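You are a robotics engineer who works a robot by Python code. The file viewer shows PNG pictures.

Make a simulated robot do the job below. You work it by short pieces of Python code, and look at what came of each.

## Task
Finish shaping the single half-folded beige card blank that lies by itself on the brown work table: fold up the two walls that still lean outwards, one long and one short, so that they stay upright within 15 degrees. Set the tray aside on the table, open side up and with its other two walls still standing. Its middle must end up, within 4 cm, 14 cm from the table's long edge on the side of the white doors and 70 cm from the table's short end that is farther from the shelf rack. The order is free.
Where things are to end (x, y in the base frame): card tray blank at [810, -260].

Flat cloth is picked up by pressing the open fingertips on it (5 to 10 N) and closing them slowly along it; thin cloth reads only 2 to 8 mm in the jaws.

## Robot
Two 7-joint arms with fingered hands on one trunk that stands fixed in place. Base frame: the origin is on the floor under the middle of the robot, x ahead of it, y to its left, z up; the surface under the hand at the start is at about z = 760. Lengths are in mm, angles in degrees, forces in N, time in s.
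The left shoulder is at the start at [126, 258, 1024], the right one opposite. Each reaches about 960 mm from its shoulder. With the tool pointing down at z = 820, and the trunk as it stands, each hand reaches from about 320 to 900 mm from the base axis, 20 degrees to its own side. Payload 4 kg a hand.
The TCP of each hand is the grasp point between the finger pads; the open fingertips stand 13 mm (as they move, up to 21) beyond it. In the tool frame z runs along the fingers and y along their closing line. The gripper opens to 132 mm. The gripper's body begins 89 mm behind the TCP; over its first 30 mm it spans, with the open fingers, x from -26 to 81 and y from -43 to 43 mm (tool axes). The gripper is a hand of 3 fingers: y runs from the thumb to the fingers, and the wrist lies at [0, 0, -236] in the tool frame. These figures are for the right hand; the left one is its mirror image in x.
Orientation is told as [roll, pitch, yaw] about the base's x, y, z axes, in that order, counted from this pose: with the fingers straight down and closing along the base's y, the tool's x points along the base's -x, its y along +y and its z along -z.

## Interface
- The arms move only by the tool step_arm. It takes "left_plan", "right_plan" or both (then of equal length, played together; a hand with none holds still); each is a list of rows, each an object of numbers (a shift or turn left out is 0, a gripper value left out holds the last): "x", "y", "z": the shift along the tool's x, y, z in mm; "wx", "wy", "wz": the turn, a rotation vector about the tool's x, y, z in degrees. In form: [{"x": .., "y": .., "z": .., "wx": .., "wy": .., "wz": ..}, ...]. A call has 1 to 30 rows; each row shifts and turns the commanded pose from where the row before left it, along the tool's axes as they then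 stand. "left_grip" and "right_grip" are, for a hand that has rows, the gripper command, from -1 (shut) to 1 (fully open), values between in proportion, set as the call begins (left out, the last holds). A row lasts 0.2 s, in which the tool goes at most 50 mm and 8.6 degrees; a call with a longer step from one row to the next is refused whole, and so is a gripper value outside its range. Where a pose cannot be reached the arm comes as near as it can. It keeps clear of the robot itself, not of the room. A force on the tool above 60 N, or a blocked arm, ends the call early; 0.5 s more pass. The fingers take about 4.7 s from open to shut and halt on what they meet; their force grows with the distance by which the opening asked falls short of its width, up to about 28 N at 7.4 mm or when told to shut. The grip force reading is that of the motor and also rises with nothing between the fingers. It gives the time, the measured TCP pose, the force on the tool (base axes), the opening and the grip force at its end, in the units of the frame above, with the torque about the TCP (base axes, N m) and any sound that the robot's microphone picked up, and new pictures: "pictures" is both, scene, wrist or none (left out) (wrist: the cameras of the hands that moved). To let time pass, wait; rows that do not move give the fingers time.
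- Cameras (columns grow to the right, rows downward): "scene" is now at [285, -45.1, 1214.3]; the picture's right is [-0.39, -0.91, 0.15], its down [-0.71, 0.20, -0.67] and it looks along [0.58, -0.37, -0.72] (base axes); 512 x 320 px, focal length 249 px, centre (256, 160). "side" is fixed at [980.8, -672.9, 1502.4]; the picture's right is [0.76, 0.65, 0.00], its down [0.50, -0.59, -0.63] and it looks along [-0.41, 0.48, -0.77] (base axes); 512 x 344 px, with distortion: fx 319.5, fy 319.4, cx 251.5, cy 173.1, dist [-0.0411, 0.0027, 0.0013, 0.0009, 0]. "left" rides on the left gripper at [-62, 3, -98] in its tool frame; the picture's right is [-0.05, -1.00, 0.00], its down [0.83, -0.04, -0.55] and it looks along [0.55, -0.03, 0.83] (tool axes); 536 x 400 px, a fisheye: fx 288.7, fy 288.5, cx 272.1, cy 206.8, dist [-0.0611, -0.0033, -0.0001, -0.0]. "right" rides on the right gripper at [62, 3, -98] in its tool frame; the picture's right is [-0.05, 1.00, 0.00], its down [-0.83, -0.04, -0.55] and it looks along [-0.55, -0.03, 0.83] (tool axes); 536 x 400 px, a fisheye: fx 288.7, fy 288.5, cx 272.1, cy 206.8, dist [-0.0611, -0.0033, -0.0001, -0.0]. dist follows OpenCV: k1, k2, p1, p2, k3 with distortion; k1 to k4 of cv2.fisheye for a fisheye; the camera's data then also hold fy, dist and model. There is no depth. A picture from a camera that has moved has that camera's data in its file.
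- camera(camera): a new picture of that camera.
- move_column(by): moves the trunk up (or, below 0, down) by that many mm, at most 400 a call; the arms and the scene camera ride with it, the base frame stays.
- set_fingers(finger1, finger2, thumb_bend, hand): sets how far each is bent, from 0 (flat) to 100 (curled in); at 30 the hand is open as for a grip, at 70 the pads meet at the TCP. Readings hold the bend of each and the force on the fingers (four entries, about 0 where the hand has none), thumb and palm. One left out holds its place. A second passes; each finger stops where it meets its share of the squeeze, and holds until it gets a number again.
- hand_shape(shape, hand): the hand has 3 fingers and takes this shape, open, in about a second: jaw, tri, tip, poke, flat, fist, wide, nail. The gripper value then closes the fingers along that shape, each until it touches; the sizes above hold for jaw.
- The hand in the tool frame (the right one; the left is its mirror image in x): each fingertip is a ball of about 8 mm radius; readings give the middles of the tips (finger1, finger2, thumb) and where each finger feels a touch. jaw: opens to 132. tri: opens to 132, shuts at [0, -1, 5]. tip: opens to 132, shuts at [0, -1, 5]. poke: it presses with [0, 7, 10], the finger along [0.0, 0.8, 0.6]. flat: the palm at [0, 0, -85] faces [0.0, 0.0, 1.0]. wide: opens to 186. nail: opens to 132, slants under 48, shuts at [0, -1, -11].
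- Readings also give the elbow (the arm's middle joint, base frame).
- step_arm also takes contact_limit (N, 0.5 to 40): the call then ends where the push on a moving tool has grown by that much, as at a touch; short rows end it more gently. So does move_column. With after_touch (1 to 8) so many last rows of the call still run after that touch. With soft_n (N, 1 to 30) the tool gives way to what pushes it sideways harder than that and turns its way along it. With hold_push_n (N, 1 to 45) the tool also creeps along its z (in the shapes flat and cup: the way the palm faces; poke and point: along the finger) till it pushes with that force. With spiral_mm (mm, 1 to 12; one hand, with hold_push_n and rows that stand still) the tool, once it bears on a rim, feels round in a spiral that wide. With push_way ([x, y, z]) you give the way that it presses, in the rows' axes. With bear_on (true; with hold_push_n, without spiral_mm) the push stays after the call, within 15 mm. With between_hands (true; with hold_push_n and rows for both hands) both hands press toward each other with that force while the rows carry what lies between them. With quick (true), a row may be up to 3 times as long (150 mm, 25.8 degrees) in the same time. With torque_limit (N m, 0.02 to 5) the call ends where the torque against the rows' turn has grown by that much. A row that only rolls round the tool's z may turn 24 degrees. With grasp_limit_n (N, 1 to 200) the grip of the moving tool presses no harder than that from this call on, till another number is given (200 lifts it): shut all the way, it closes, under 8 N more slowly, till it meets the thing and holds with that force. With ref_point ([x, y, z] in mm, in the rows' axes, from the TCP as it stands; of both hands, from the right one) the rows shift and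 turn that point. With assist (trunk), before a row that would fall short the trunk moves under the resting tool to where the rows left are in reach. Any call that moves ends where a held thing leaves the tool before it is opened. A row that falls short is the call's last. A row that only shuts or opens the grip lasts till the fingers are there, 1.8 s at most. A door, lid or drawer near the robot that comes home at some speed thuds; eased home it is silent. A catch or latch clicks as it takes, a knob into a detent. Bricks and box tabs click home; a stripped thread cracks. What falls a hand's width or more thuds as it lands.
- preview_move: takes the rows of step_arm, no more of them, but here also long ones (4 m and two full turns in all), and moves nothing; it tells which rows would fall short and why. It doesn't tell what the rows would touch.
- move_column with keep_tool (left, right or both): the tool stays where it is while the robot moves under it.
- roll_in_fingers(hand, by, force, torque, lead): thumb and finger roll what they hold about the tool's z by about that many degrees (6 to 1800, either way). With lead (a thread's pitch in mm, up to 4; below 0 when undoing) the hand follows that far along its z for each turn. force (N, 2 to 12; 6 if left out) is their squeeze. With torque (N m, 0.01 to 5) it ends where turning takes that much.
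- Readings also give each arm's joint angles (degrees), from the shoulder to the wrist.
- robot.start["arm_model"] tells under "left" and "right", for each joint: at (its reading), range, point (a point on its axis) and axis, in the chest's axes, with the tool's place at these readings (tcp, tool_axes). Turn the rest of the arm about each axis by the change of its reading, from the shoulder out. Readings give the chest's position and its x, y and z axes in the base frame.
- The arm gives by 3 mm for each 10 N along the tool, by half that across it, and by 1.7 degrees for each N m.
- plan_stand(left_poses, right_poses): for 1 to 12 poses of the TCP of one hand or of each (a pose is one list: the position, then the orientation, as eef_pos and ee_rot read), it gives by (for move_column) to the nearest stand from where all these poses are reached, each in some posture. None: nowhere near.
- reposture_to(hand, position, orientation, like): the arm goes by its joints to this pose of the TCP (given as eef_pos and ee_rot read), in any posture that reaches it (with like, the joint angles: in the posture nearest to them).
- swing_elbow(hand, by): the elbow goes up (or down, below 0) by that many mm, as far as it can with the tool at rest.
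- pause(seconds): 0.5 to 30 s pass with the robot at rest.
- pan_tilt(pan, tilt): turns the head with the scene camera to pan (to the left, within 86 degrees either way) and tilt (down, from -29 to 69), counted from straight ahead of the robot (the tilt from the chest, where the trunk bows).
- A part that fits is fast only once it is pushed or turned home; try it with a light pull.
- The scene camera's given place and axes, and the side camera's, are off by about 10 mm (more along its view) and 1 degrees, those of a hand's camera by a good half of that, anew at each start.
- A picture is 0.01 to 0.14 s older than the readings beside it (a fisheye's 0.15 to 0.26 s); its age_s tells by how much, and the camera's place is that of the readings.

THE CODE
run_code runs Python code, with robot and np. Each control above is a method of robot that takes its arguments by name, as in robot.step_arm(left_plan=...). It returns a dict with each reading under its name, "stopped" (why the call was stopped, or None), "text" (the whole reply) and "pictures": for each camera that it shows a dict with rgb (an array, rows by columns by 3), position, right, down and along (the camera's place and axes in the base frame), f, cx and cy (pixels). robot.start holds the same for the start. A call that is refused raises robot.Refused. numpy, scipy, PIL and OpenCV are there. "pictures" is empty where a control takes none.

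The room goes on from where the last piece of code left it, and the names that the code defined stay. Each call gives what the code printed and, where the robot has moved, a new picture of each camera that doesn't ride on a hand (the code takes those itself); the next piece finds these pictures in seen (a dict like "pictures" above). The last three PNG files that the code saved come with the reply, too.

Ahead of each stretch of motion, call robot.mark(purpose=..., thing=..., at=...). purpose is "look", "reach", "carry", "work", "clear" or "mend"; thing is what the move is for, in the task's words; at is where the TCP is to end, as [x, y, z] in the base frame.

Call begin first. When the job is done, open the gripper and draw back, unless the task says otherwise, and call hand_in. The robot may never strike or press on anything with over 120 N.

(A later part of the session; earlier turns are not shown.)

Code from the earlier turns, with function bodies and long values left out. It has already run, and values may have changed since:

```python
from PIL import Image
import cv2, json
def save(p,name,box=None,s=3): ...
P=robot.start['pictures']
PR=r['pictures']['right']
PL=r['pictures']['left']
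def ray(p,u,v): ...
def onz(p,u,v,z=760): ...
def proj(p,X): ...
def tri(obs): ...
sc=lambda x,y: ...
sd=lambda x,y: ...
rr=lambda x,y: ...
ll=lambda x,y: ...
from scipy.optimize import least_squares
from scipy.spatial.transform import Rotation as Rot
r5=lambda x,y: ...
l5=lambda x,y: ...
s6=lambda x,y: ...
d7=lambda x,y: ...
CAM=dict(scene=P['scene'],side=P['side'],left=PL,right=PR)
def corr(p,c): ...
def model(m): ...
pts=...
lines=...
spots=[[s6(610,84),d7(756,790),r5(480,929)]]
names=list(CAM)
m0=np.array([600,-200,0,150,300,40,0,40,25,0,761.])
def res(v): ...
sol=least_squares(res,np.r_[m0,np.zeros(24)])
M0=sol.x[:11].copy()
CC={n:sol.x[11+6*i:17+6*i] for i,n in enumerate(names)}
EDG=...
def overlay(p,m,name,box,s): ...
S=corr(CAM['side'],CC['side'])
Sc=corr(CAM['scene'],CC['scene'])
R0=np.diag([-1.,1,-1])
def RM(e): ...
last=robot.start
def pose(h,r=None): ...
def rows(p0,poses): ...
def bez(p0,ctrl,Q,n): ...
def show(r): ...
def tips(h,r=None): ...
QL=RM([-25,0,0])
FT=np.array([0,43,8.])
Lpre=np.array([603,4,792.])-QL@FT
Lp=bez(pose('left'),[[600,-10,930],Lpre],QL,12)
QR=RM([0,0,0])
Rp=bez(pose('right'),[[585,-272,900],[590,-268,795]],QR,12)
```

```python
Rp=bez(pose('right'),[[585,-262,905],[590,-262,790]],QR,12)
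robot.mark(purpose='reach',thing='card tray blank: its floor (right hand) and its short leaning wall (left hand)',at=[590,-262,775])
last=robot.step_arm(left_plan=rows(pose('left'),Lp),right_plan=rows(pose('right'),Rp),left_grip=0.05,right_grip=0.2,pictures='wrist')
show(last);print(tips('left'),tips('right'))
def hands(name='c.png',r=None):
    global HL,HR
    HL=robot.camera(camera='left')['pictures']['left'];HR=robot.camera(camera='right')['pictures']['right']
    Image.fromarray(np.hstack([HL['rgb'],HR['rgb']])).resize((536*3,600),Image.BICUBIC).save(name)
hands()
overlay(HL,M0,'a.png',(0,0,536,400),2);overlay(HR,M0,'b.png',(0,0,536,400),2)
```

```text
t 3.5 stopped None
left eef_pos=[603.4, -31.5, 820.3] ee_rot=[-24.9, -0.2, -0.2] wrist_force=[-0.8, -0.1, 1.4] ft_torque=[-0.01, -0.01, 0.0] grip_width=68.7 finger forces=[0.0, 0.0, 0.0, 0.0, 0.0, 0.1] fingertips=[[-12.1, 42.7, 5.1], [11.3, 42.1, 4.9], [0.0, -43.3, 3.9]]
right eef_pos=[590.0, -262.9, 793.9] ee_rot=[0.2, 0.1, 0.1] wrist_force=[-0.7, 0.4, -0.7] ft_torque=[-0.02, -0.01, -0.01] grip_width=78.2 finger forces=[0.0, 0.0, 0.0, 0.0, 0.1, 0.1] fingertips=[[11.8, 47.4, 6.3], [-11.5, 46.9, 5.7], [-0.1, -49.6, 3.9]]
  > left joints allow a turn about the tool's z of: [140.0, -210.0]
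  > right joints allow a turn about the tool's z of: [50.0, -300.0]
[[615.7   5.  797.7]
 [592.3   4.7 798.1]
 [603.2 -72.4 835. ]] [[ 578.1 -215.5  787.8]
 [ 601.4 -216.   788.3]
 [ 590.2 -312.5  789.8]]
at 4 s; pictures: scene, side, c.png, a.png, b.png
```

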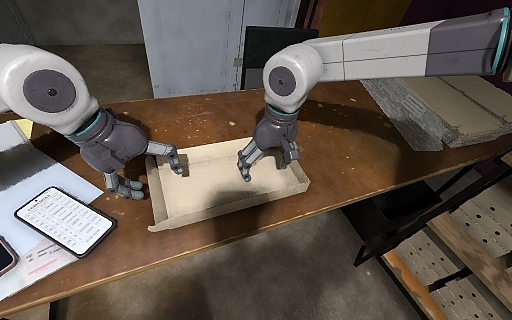

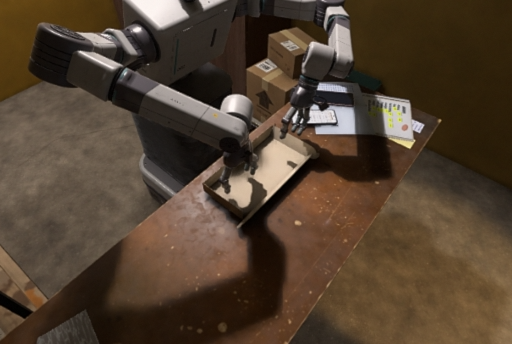

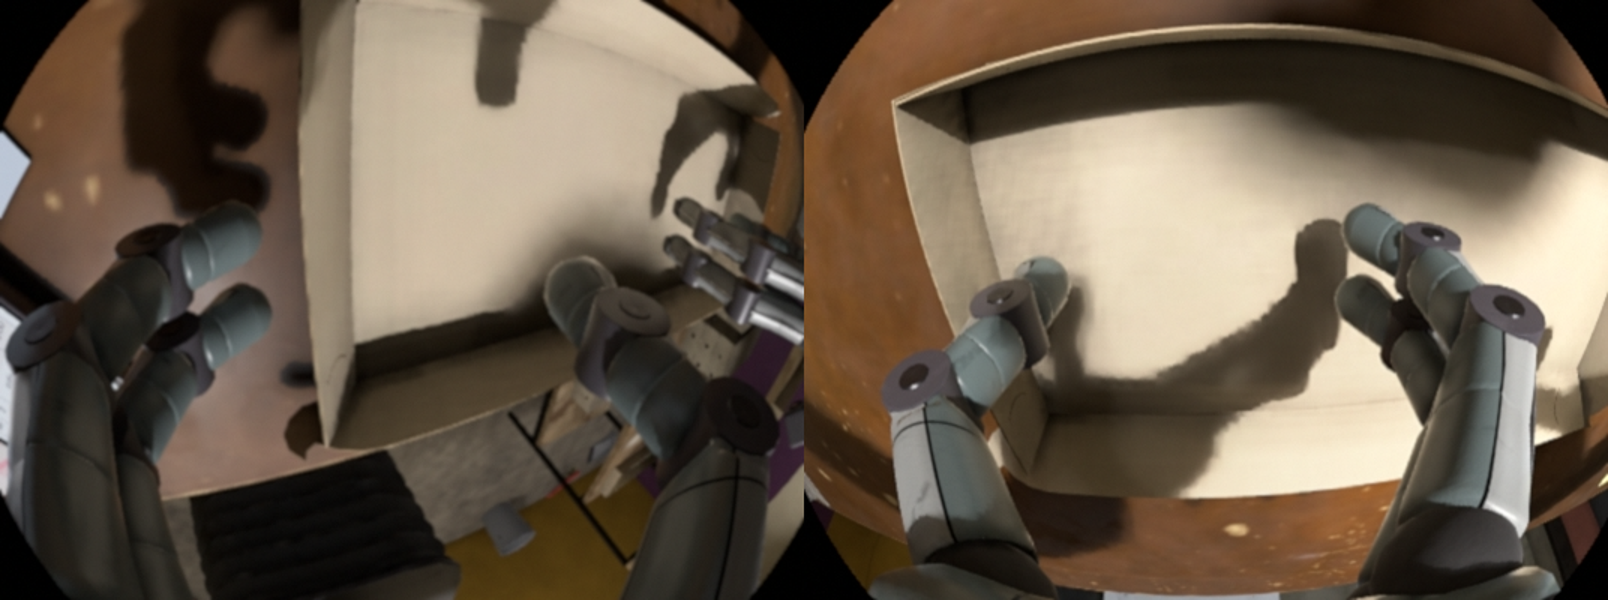

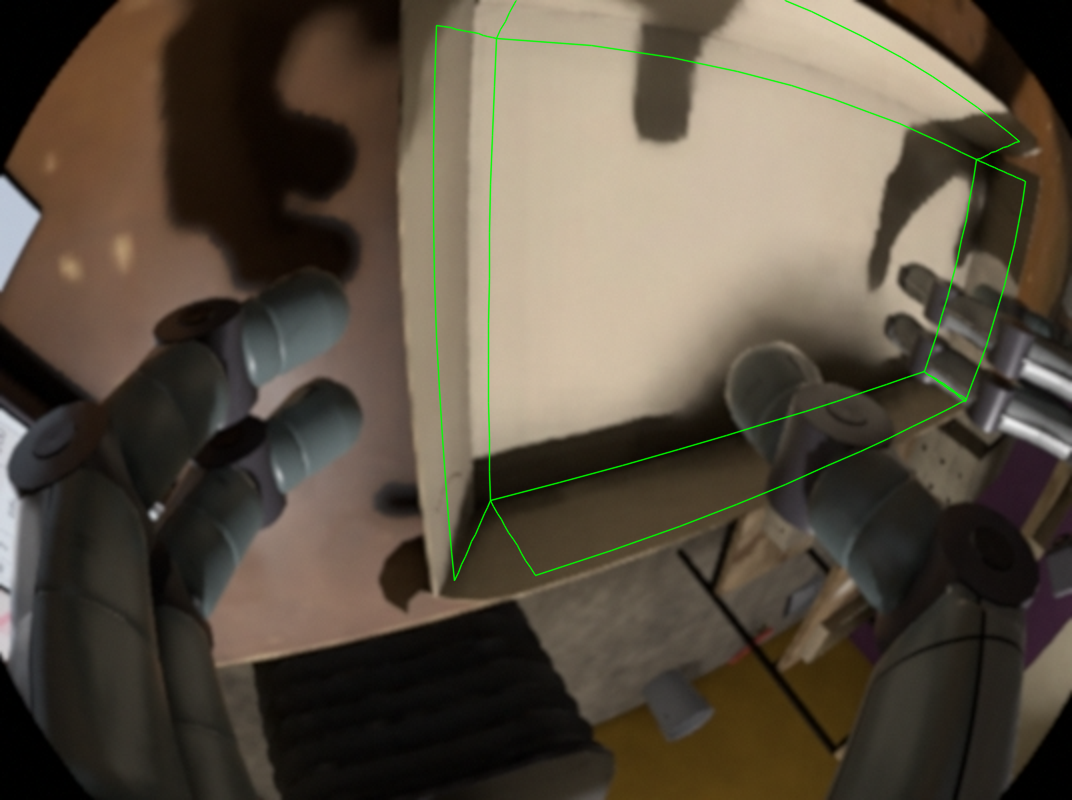

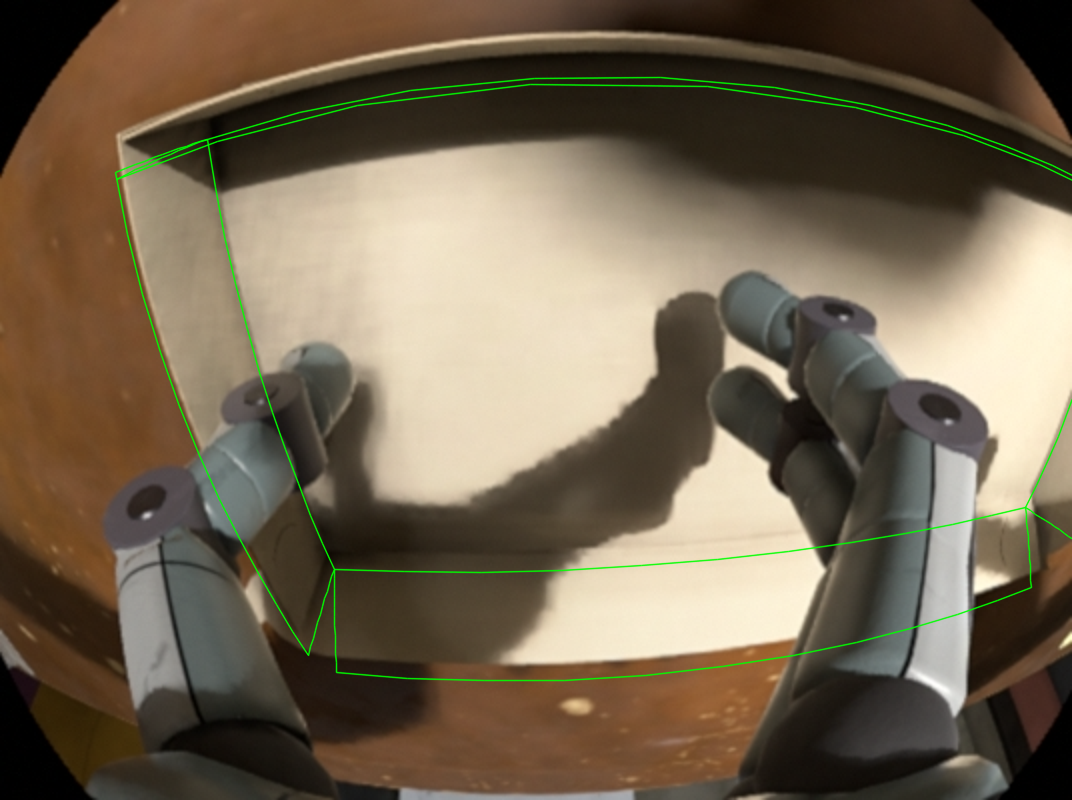

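```python
HL0,HR0=HL,HR; last0=last
robot.mark(purpose='work',thing='card tray blank: hold its floor down',at=[590,-254,774])
p,R=pose('right')
path=[(p+d,R) for d in np.array([[0,4,-5],[0,7,-10],[0,8,-14],[0,8,-17],[0,8,-17],[0,8,-17],[0,8,-17]])*[1,1,.4]]
last=robot.step_arm(right_plan=rows((p,R),path),hold_push_n=12,bear_on=True)
show(last);print(tips('right'))
hands()
```

```text
t 5.5 stopped None
left eef_pos=[603.1, -31.1, 820.0] ee_rot=[-25.0, -0.3, -0.2] wrist_force=[-0.2, 0.6, 0.1] ft_torque=[0.02, -0.01, 0.02] grip_width=68.7 finger forces=[0.0, 0.1, 0.0, 0.0, 0.0, 0.1] fingertips=[[-12.1, 42.7, 5.1], [11.3, 42.1, 4.9], [0.0, -43.3, 3.9]]
right eef_pos=[590.2, -253.9, 773.8] ee_rot=[0.5, 0.0, 0.0] wrist_force=[-1.5, -2.3, 12.4] ft_torque=[0.45, 0.01, 0.05] grip_width=78.2 finger forces=[5.6, 5.6, 0.0, 0.0, 0.9, 0.1] fingertips=[[12.2, 46.6, 5.5], [-12.5, 47.2, 5.0], [-0.1, -49.6, 3.9]]
  > left_mean force: [0.1, 0.16, 0.07]
  > right_mean force: [-1.48, -1.99, 13.5]
  > right_touch: [[11.9, 49.1, 14.3], [-11.0, 48.8, 14.6], [-0.2, -53.8, 12.6]]
  > right joints allow a turn about the tool's z of: [50.0, -300.0]
[[ 578.  -207.3  768.7]
 [ 602.7 -206.7  769.2]
 [ 590.3 -303.5  769.5]]
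at 5 s; pictures: scene, side, c.png
```

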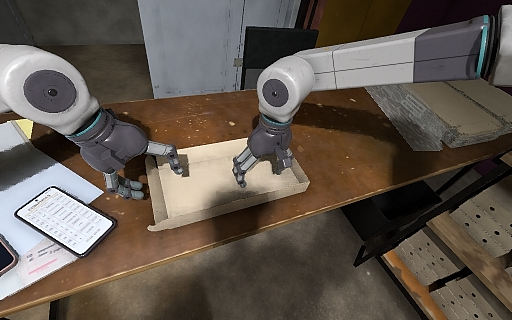

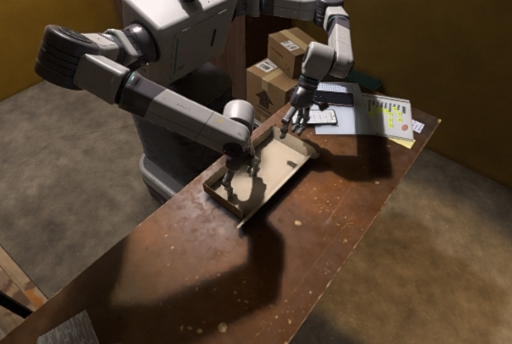

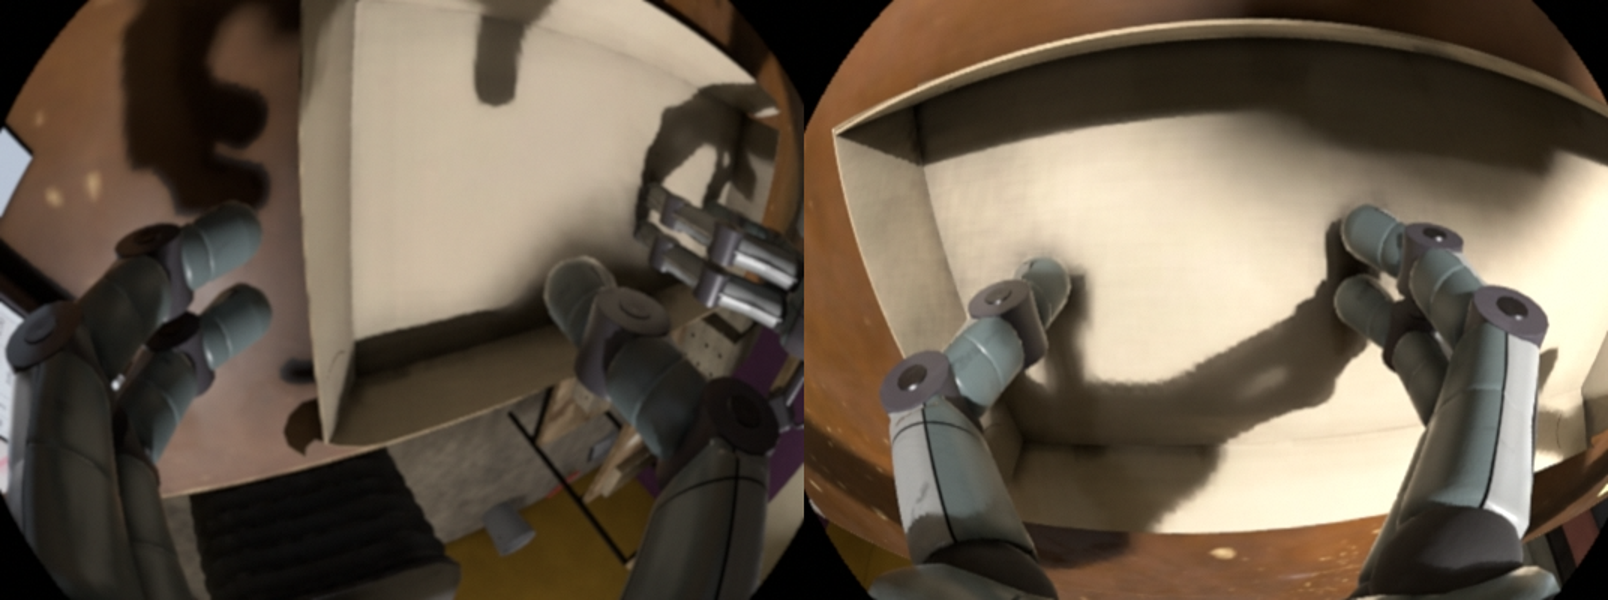

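```python
FT=np.array([-0.4,42.4,5.0])
def arcL(a,r=31,x=603,yh=-41):
    a=np.radians(a);return np.array([x,yh+r*np.sin(a)+9*np.cos(a),760+r*np.cos(a)-9*np.sin(a)])
T=[np.array([603,2,789.]),np.array([603,-3,781.]),np.array([603,-8,778.])]+[arcL(a) for a in (40,32,24,16,8,0,-8,-15,-20,-20,-20)]
path=[(t-QL@FT,QL) for t in T]
robot.mark(purpose='work',thing='short leaning wall of the card blank: fold up',at=path[-1][0].tolist())
last=robot.step_arm(left_plan=rows(pose('left'),path),contact_limit=8)
show(last);print(tips('left'))
hands()
def fixed():
    global FS,FD
    FS=robot.camera(camera='scene')['pictures']['scene'];FD=robot.camera(camera='side')['pictures']['side']
fixed()
m=M0.copy();m[8]=-20
overlay(corr(FS,CC['scene']),m,'a.png',(130,110,330,250),6);overlay(corr(FD,CC['side']),m,'b.png',(190,110,340,240),7)
```

```text
t 9.2 stopped None
left eef_pos=[603.8, -75.8, 814.1] ee_rot=[-24.7, 0.1, 0.5] wrist_force=[-1.1, 5.7, 0.2] ft_torque=[0.11, 0.01, 0.02] grip_width=71.1 finger forces=[2.4, 2.2, 0.0, 0.0, 0.0, 0.1] fingertips=[[-11.5, 43.3, 5.1], [12.1, 44.3, 5.0], [0.0, -43.3, 3.9]]
right eef_pos=[590.4, -254.0, 774.1] ee_rot=[0.4, 0.0, 0.0] wrist_force=[-0.5, -1.5, 11.6] ft_torque=[0.19, 0.03, 0.02] grip_width=79.4 finger forces=[4.7, 2.9, 0.1, 0.0, 3.6, 0.0] fingertips=[[12.2, 46.6, 5.5], [-12.2, 48.4, 4.8], [-0.1, -49.6, 3.9]]
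  > left_mean force: [-1.21, 3.81, 0.81]
  > left_touch: [[-11.0, 39.1, 10.2], [12.0, 38.9, 9.0], -]
  > right_mean force: [-0.82, -2.21, 10.87]
  > right_touch: [[12.2, 48.7, 13.8], [-10.8, 49.3, 14.2], [0.1, -53.8, 12.3]]
  > left joints allow a turn about the tool's z of: [140.0, -240.0]
  > heard: thud
[[ 614.9  -38.5  791.4]
 [ 591.3  -37.7  791.1]
 [ 604.2 -116.8  828.7]]
at 9 s; pictures: scene, side, c.png, a.png, b.png
```

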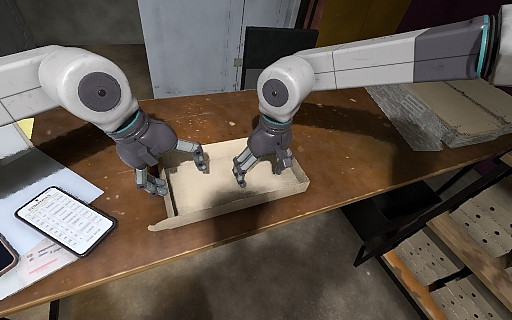

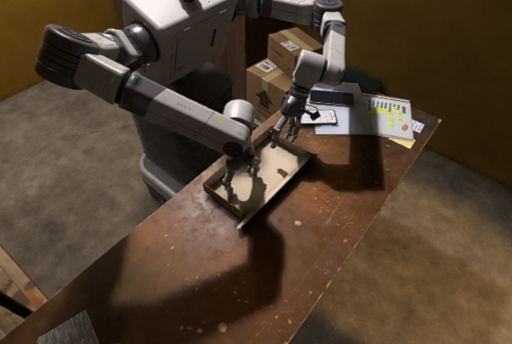

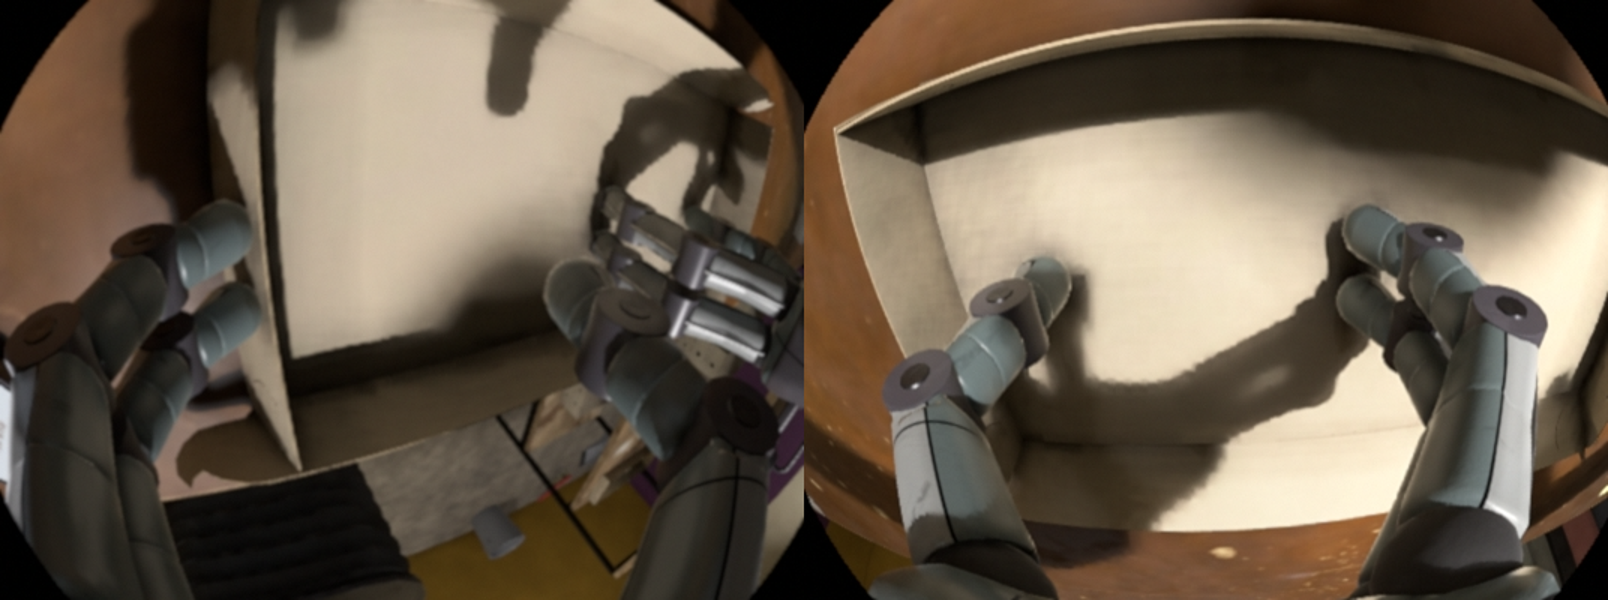

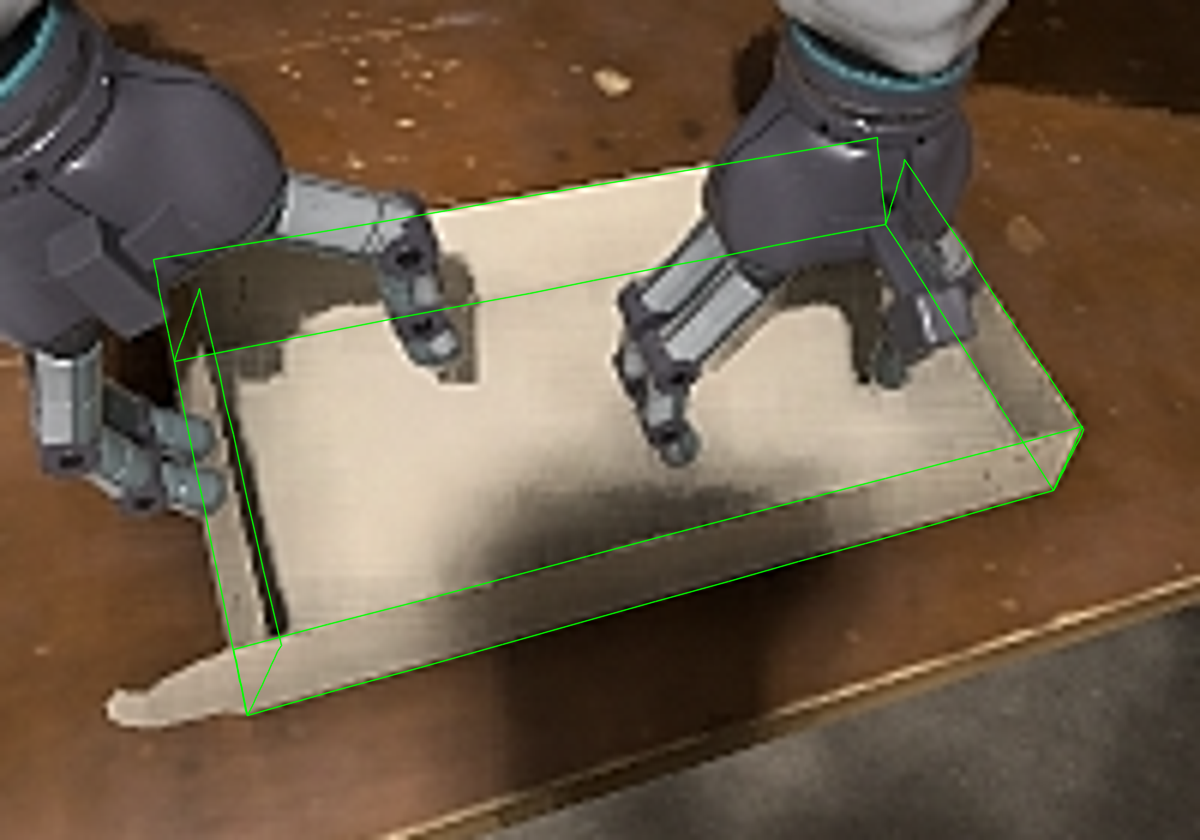

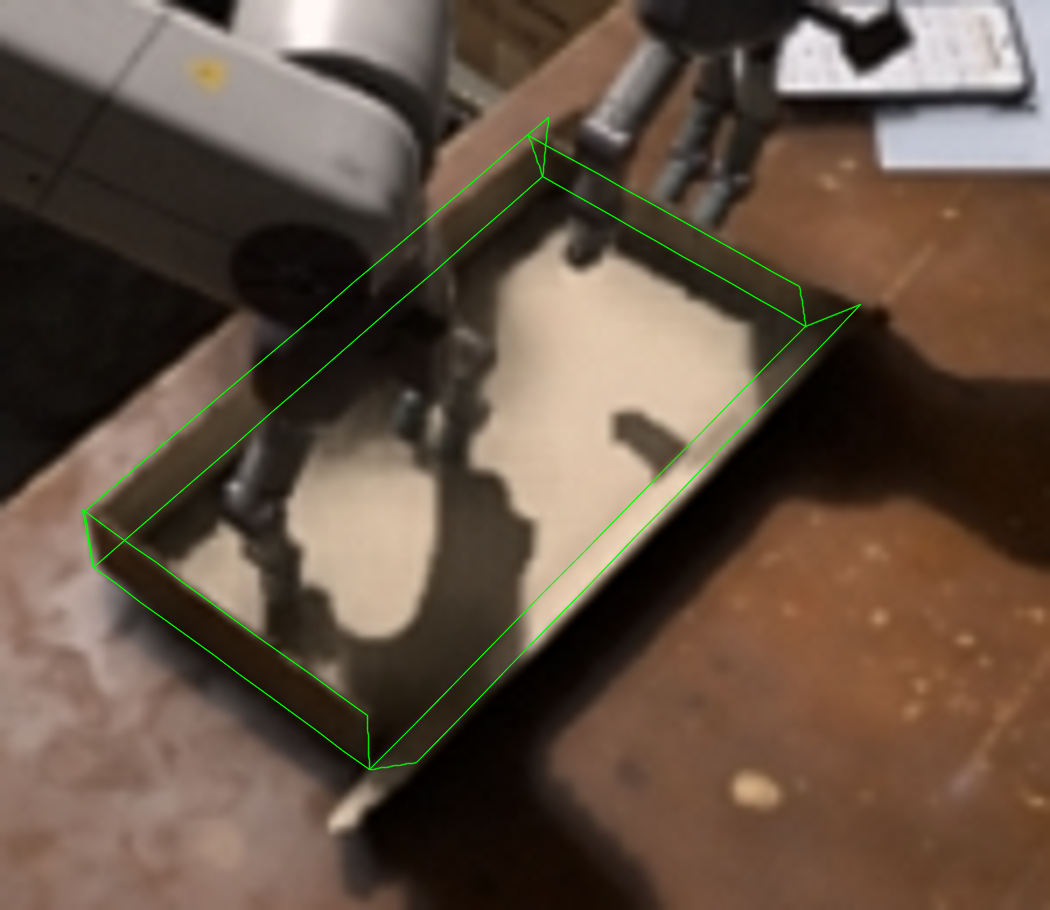

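```python
HL1,HR1,FS1=HL,HR,FS
def corrc(p,c):
    # correction in the camera's own axes
    A=np.stack([p['right'],p['down'],p['along']],1)
    return corr(p,np.r_[A@c[:3],A@c[3:]])
IM=dict(scene=('scene',P['scene']),side=('side',P['side']),left=('left',PL),right=('right',PR),l0=('left',HL0),r0=('right',HR0))
k2=lambda n,x,y,s=2:(n,(x+.5)/s-.5,(y+.5)/s-.5)
pts2=pts+[('Ln',k2('l0',438,594)),('fl',k2('l0',477,3)),('Rf',k2('l0',1040,178)),('Nr',k2('r0',120,136)),('nr',k2('r0',207,118)),('fr',k2('r0',326,553)),('Rf',k2('r0',306,633)),('fl',k2('r0',1037,506)),('Fl',k2('r0',1044,570))]
lines2=lines+[(('nl','fl'),k2('l0',473,455)),(('nl','fl'),k2('l0',469,250)),(('Ln','Lf'),k2('l0',398,180)),(('Ln','Lf'),k2('l0',410,400)),(('Nl','Nr'),k2('l0',700,528)),(('Fl','Fr'),k2('r0',560,664)),(('Fl','Fr'),k2('l0',900,35)),(('Nl','Nr'),k2('r0',600,52)),(('nl','nr'),k2('r0',600,31))]
def res2(v):
    M=model(v[:11]); c={n:v[11+6*i:17+6*i] for i,n in enumerate(names)}
    C={k:corrc(p,c[n]) for k,(n,p) in IM.items()}
    e=[]
    for k,(n,u,w) in pts2: e+=list((proj(C[n],M[k])[0]-[u,w])/.9)
    for (a,b),(n,u,w) in lines2:
        o,d=ray(C[n],u,w); N=np.cross(M[a]-o,M[b]-o);N/=np.linalg.norm(N); e.append(N@d*C[n]['f']/.8)
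    for i,n in enumerate(names):
        k=1 if i<2 else .6
        e+=list(c[n][:3]/(7*k))+list(c[n][3:]/(.7*k))
    e.append((v[10]-760)/1)
    return np.array(e)
sol=least_squares(res2,np.r_[M0,np.zeros(24)],loss='soft_l1')
print(sol.x[:11]);print(sol.x[11:].reshape(4,6));print(np.abs(sol.fun).max())
M1=sol.x[:11].copy(); C2={n:sol.x[11+6*i:17+6*i] for i,n in enumerate(names)}
print({k:v for k,v in model(M1).items()})
q=corrc(HL1,C2['left'])
for a in (0,-5,-10,-15,-20):
    m=M1.copy();m[8]=a;print(a,(proj(q,model(m)['Ln'])+.5)*1.5-.5)
m[8]=-10
overlay(q,m,'a.png',(0,0,536,400),2);overlay(corrc(HR1,C2['right']),m,'b.png',(0,0,536,400),2)
```

```text
[ 600.6 -189.7   -0.5  153.2  308.3   38.3   -3.5   32.5   37.8   -2.9
  760.1]
[[ -4.1   1.1 -13.6  -0.2  -0.4  -0.3]
 [ -0.2  -0.5 -12.8   0.2   0.5   0.2]
 [ -0.8  -0.   15.3  -0.3  -0.6   0.1]
 [  1.9   3.6   0.3   0.2   0.1   0.3]]
12.38463984969317
{'nr': array([ 522.8, -343.2,  760.1]), 'nl': array([525.3, -34.9, 760.1]), 'fr': array([ 676. , -344.5,  760.1]), 'fl': array([678.4, -36.1, 760.1]), 'Nr': array([ 525.1, -343.2,  798.3]), 'Nl': array([527.6, -34.9, 798.3]), 'Fr': array([ 696.5, -344.6,  792.4]), 'Fl': array([699. , -36.3, 792.4]), 'Ln': array([525.5, -11.4, 790.4]), 'Lf': array([678.6, -12.7, 790.4]), 'Rn': array([ 522.8, -341.3,  798.3]), 'Rf': array([ 676. , -342.5,  798.3])}
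0 [[278.8 483.4]]
-5 [[287.4 481.1]]
-10 [[295.7 478.1]]
-15 [[303.7 474.5]]
-20 [[311.2 470.4]]
at 9 s; pictures: a.png, b.png
```

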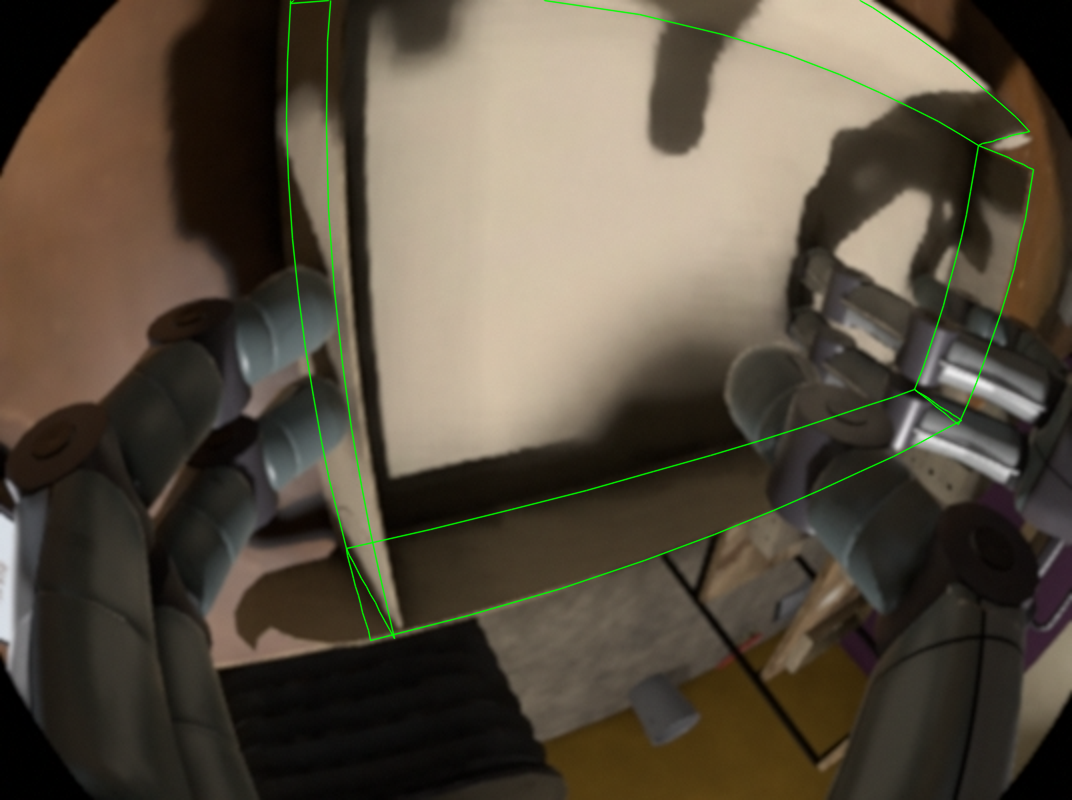

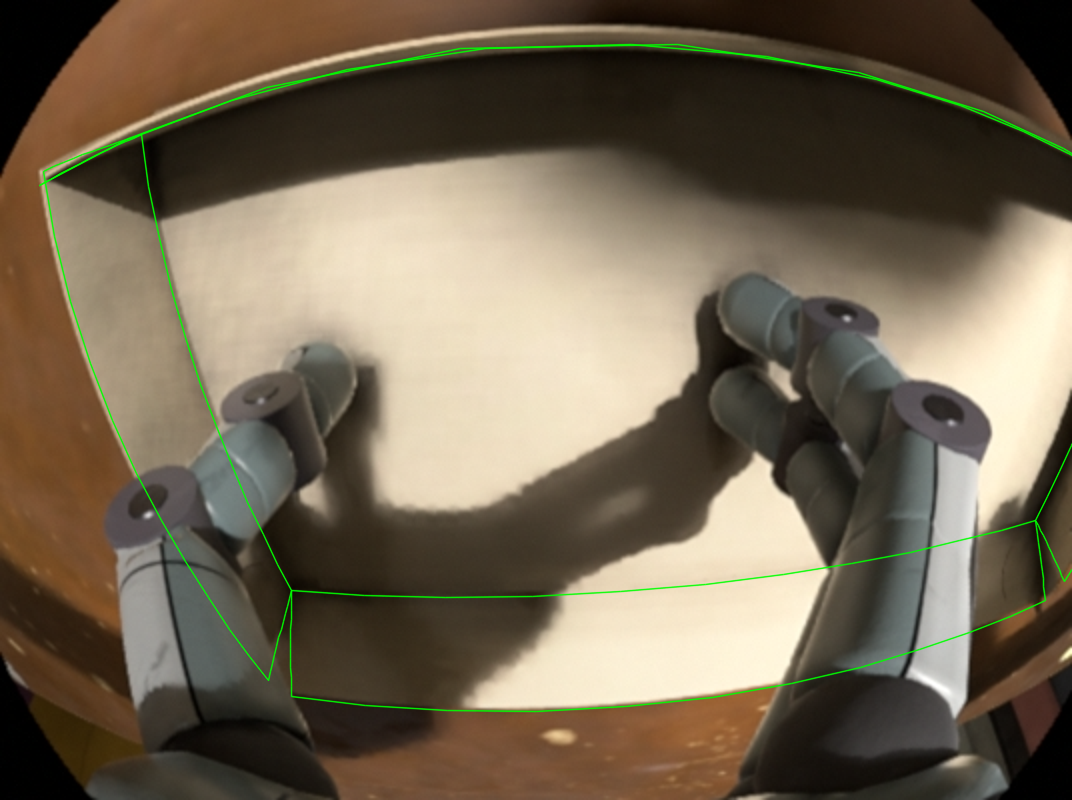

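```python
T=[np.array([603,y,z]) for y,z in((-35,791),(-31,791),(-26,791),(-21,792),(-16,794),(-12,797))]
path=[(t-QL@FT,QL) for t in T]
robot.mark(purpose='clear',thing='short wall of the card blank',at=path[-1][0].tolist())
last=robot.step_arm(left_plan=rows(pose('left'),path))
show(last);print(tips('left'))
hands();fixed()
m=M1.copy();m[8]=0
overlay(corrc(FS,C2['scene']),m,'a.png',(130,110,330,250),6);overlay(corrc(HL,C2['left']),m,'b.png',(0,0,536,400),2)
```

```text
t 10.9 stopped None
left eef_pos=[601.2, -50.9, 819.3] ee_rot=[-25.3, 0.0, -0.1] wrist_force=[-0.7, 0.2, 0.1] ft_torque=[0.02, 0.02, 0.05] grip_width=69.3 finger forces=[0.0, 0.1, 0.1, 0.0, 0.0, 0.0] fingertips=[[-12.3, 42.6, 4.7], [11.3, 41.7, 5.5], [0.0, -43.3, 3.9]]
right eef_pos=[590.5, -253.9, 774.2] ee_rot=[0.6, -0.1, 0.0] wrist_force=[-2.3, -1.7, 11.9] ft_torque=[0.26, -0.03, 0.01] grip_width=81.0 finger forces=[2.5, 6.4, 0.0, 0.0, 2.8, 0.0] fingertips=[[12.2, 49.2, 5.4], [-12.2, 48.4, 4.8], [-0.1, -49.6, 3.9]]
  > right_touch: [[12.1, 50.8, 14.2], [-11.6, 50.1, 13.5], [0.5, -54.4, 12.9]]
  > left joints allow a turn about the tool's z of: [140.0, -210.0]
[[613.6 -14.4 796.8]
 [590.  -15.5 796.5]
 [601.1 -91.7 834.3]]
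at 11 s; pictures: scene, side, c.png, a.png, b.png
```

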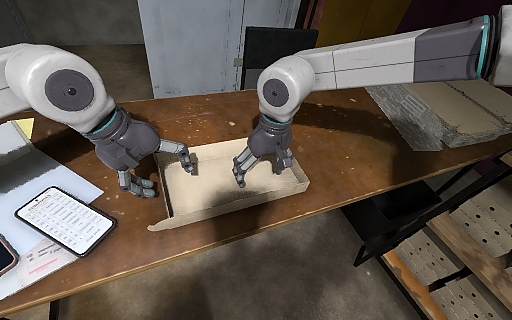

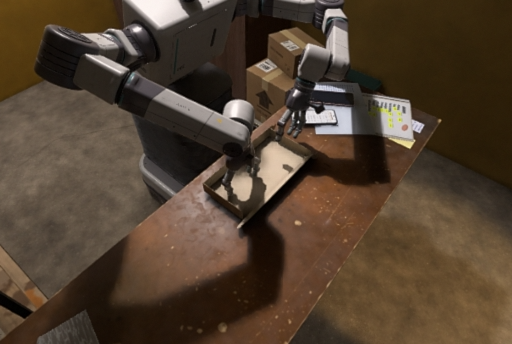

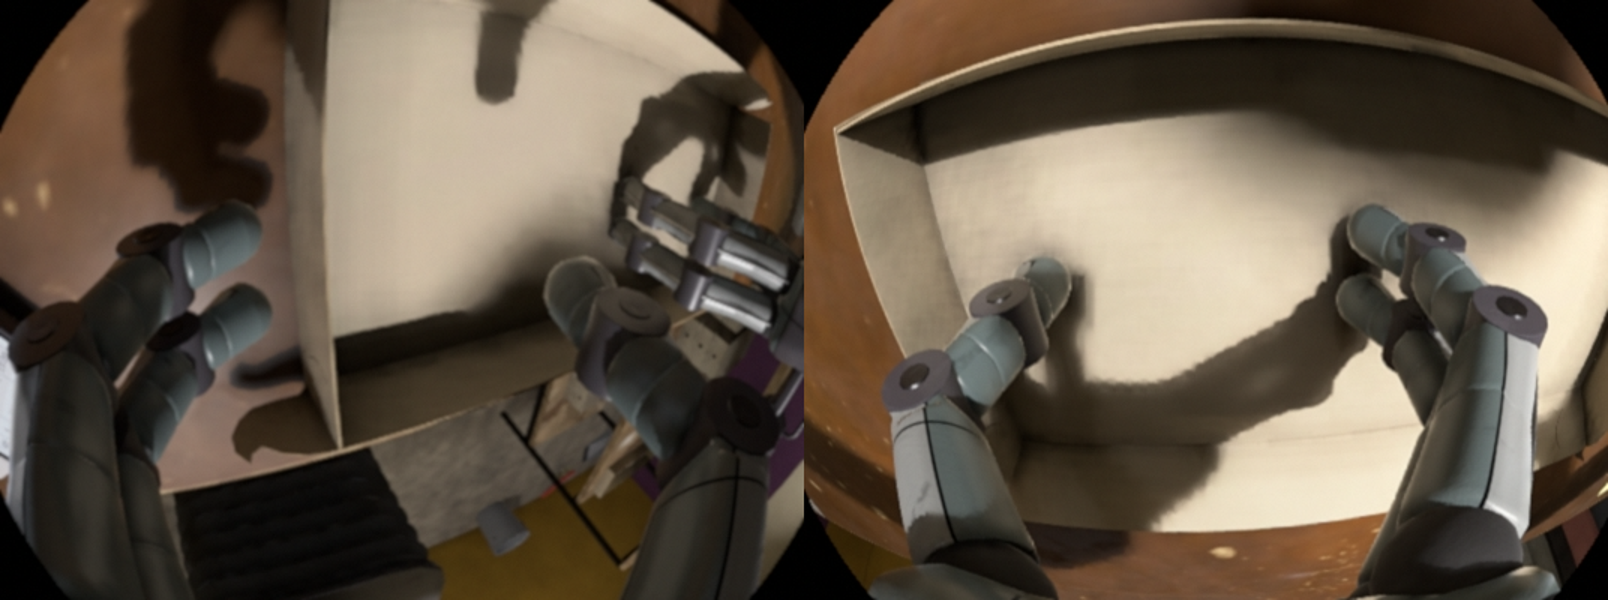

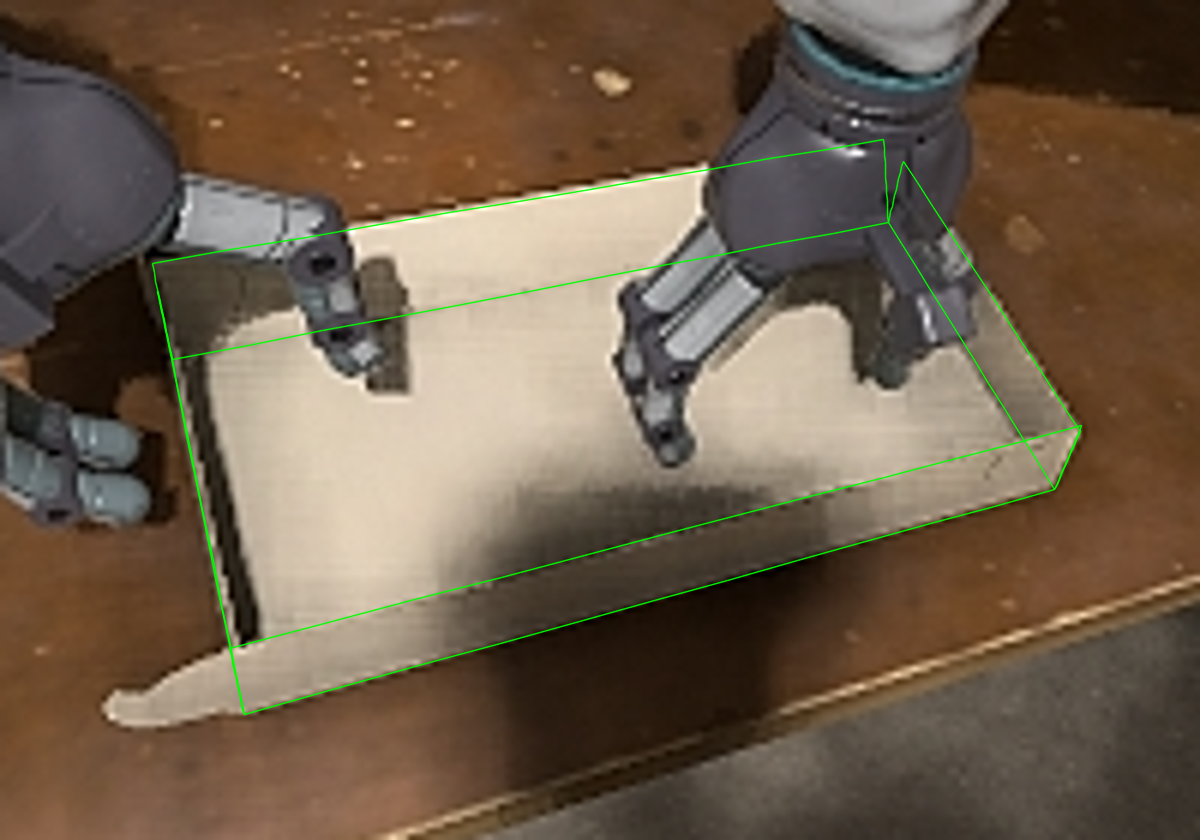

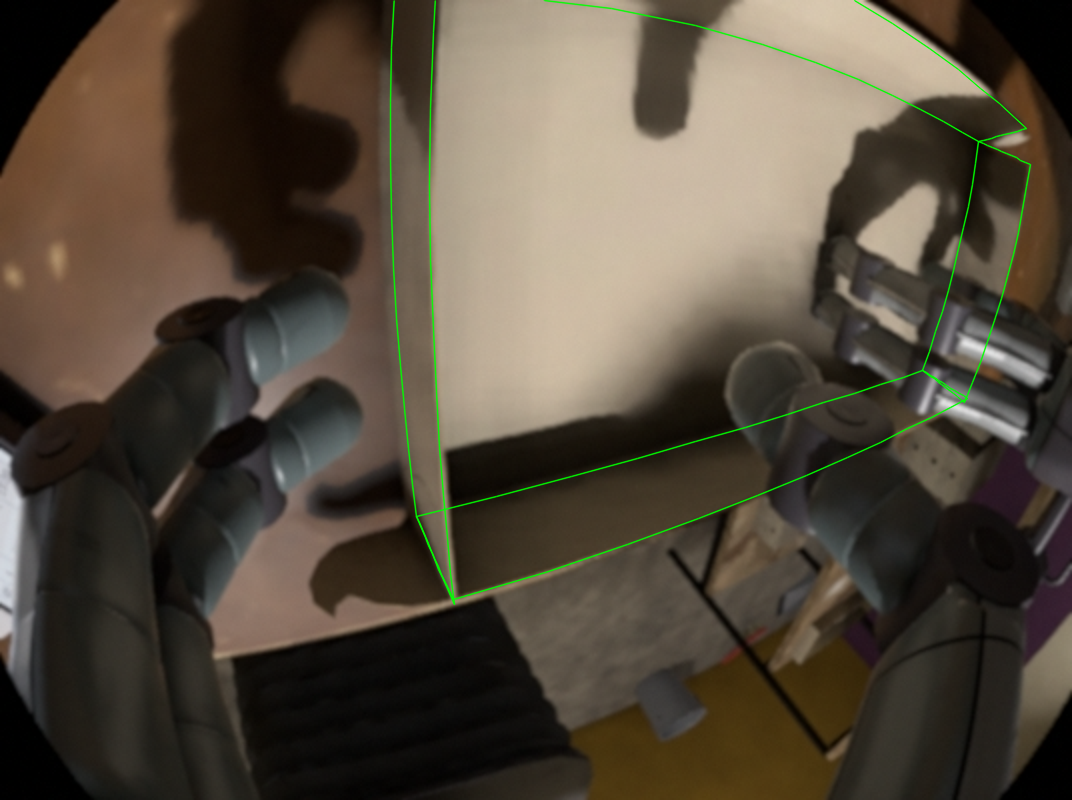

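```python
F2=np.array([11.3,42,5.])
def arcF(a,y,r=31,xh=677.5):
    a=np.radians(a);return np.array([xh+r*np.sin(a)+9*np.cos(a),y,760+r*np.cos(a)-9*np.sin(a)])
from scipy.interpolate import PchipInterpolator
def via(p0,ref,way,Q,n):
    W=np.array([p0[0]+p0[1]@ref]+list(way),float);s=np.r_[0,np.cumsum(np.linalg.norm(np.diff(W,axis=0),axis=1))];s/=s[-1]
    f=PchipInterpolator(s,W);w=Rot.from_matrix(p0[1].T@Q).as_rotvec();out=[]
    for i in range(1,n+1):
        t=i/n;t=.3*t+.7*(3*t*t-2*t**3);R=p0[1]@Rot.from_rotvec(w*t).as_matrix();out.append((f(t)-R@ref,R))
    return out
for e in ([-25,0,-20],[-25,0,-30],[-25,0,-40],[-28,0,-30],[-25,-8,-45]):
  for yy in (-110,-130,-150):
    QF=RM(e)
    pa=via(pose('left'),F2,[[605,-18,825],[660,(yy-20)/2,836],[715,yy+5,820],[722,yy,786]],QF,12)
    pb=[(arcF(a,yy)-QF@F2,QF) for a in (40,10,-25)]
    t=robot.preview_move(left_plan=rows(pose('left'),pa+pb))['text']
    print(e,yy,t.split('\n')[0][:130],'thumb',pb[-1][0]+QF@[0,-43,4],'knuckle',pb[-1][0]+QF@[0,-70,-45],'wrist',pb[-1][0]+QF@[0,0,-236])
```

```text
[-25, 0, -20] -110 every row is in reach thumb [ 657.  -185.9  828.7] knuckle [ 655.7 -189.4  884.5] wrist [ 705.   -53.9 1028.1]
[-25, 0, -20] -130 every row is in reach thumb [ 657.  -205.9  828.7] knuckle [ 655.7 -209.4  884.5] wrist [ 705.   -73.9 1028.1]
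[-25, 0, -20] -150 every row is in reach thumb [ 657.  -225.9  828.7] knuckle [ 655.7 -229.4  884.5] wrist [ 705.   -93.9 1028.1]
[-25, 0, -30] -110 every row is in reach thumb [ 644.  -182.   828.7] knuckle [ 642.2 -185.3  884.5] wrist [ 714.2  -60.4 1028.1]
[-25, 0, -30] -130 left hand would fall short: row 12 (row 12: joint 2, 3 at its end (1 is at the shoulder); short by 11.0 mm and 1.0 degrees; anothe thumb [ 644.  -202.   828.7] knuckle [ 642.2 -205.3  884.5] wrist [ 714.2  -80.4 1028.1]
[-25, 0, -30] -150 left hand would fall short: row 10, 12 (row 10: the arm is stretched; short by 10.0 mm and 2.0 degrees; another posture of the arm thumb [ 644.  -222.   828.7] knuckle [ 642.2 -225.3  884.5] wrist [ 714.2 -100.4 1028.1]
[-25, 0, -40] -110 left hand would fall short: row 11 (row 11: joint 4 at its end (1 is at the shoulder); short by 13.0 mm and 2.0 degrees; another p thumb [ 632.  -176.   828.7] knuckle [ 629.5 -178.8  884.5] wrist [ 722.2  -68.4 1028.1]
[-25, 0, -40] -130 left hand would fall short: row 10, 11, 12 (row 10: joint 2, 4 at its end (1 is at the shoulder); short by 10.0 mm and 3.0 degrees thumb [ 632.  -196.   828.7] knuckle [ 629.5 -198.8  884.5] wrist [ 722.2  -88.4 1028.1]
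[-25, 0, -40] -150 left hand would fall short: row 9, 10, 11, 12 (row 9: the arm is stretched; short by 7.0 mm and 1.0 degrees; another posture of th thumb [ 632.  -216.   828.7] knuckle [ 629.5 -218.8  884.5] wrist [ 722.2 -108.4 1028.1]
[-28, 0, -30] -110 every row is in reach thumb [ 645.1 -180.2  832.7] knuckle [ 644.6 -181.   888.6] wrist [ 720.4  -49.8 1024.4]
[-28, 0, -30] -130 left hand would fall short: row 12 (row 12: joint 3 at its end (1 is at the shoulder); short by 10.0 mm and 1.0 degrees; another p thumb [ 645.1 -200.2  832.7] knuckle [ 644.6 -201.   888.6] wrist [ 720.4  -69.8 1024.4]
[-28, 0, -30] -150 left hand would fall short: row 10, 12 (row 10: the arm is stretched; short by 10.0 mm and 2.0 degrees; another posture of the arm thumb [ 645.1 -220.2  832.7] knuckle [ 644.6 -221.   888.6] wrist [ 720.4  -89.8 1024.4]
[-25, -8, -45] -110 every row is in reach thumb [ 622.7 -168.5  829.9] knuckle [ 614.5 -165.6  885.2] wrist [ 702.3  -49.6 1027.3]
[-25, -8, -45] -130 every row is in reach thumb [ 622.7 -188.5  829.9] knuckle [ 614.5 -185.6  885.2] wrist [ 702.3  -69.6 1027.3]
[-25, -8, -45] -150 every row is in reach thumb [ 622.7 -208.5  829.9] knuckle [ 614.5 -205.6  885.2] wrist [ 702.3  -89.6 1027.3]
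at 11 s; pictures: scene, side
```

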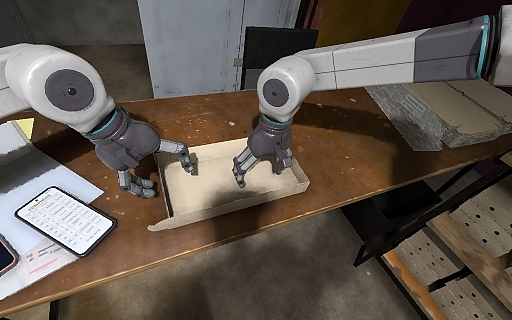

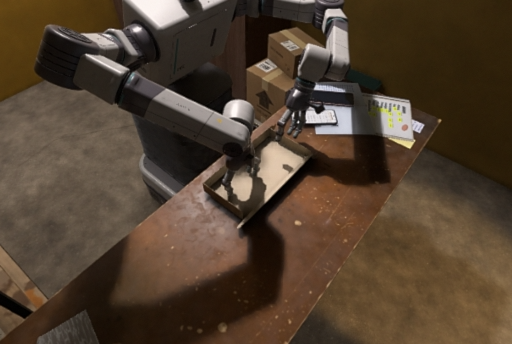

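```python
QF=RM([-25,0,-20]);yy=-145
pa=via(pose('left'),F2,[[607,-18,822],[665,-75,836],[713,yy+8,820],[721,yy,788]],QF,11)
print(robot.preview_move(left_plan=rows(pose('left'),pa))['text'])
robot.mark(purpose='reach',thing='long leaning wall of the card blank',at=pa[-1][0].tolist())
last=robot.step_arm(left_plan=rows(pose('left'),pa))
show(last);print(tips('left'))
hands();fixed()
m=M1.copy();m[8]=-3
overlay(corrc(FS,C2['scene']),m,'a.png',(130,110,330,250),6);overlay(corrc(FD,C2['side']),m,'b.png',(190,80,360,240),6)
```

```text
every row is in reach
left fingertips at the last pose, as now bent (base frame): [[743.0, -154.0, 788.0], [720.0, -145.0, 788.0], [705.0, -222.0, 825.0]]
t 14.9 stopped None
left eef_pos=[722.8, -184.7, 812.2] ee_rot=[-25.0, 0.1, -20.2] wrist_force=[0.2, 0.3, 0.0] ft_torque=[0.0, -0.02, 0.01] grip_width=68.9 finger forces=[0.0, 0.0, 0.0, 0.0, 0.0, 0.0] fingertips=[[-12.3, 42.6, 4.7], [11.3, 41.7, 5.5], [0.0, -43.3, 3.9]]
right eef_pos=[590.7, -253.8, 773.8] ee_rot=[0.7, 0.0, 0.0] wrist_force=[-0.4, 0.5, 10.7] ft_torque=[0.31, 0.02, 0.01] grip_width=79.2 finger forces=[4.6, 3.7, 0.0, 0.0, 2.2, 0.0] fingertips=[[11.9, 48.0, 4.9], [-12.2, 48.4, 4.8], [-0.1, -49.6, 3.9]]
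  > right_touch: [[12.6, 50.7, 13.7], [-11.0, 49.6, 13.9], [-0.2, -54.8, 13.4]]
  > left joints allow a turn about the tool's z of: [80.0, -80.0]
[[ 747.  -154.6  789.9]
 [ 724.4 -147.5  789.6]
 [ 708.7 -223.1  827. ]]
at 15 s; pictures: scene, side, c.png, a.png, b.png
```

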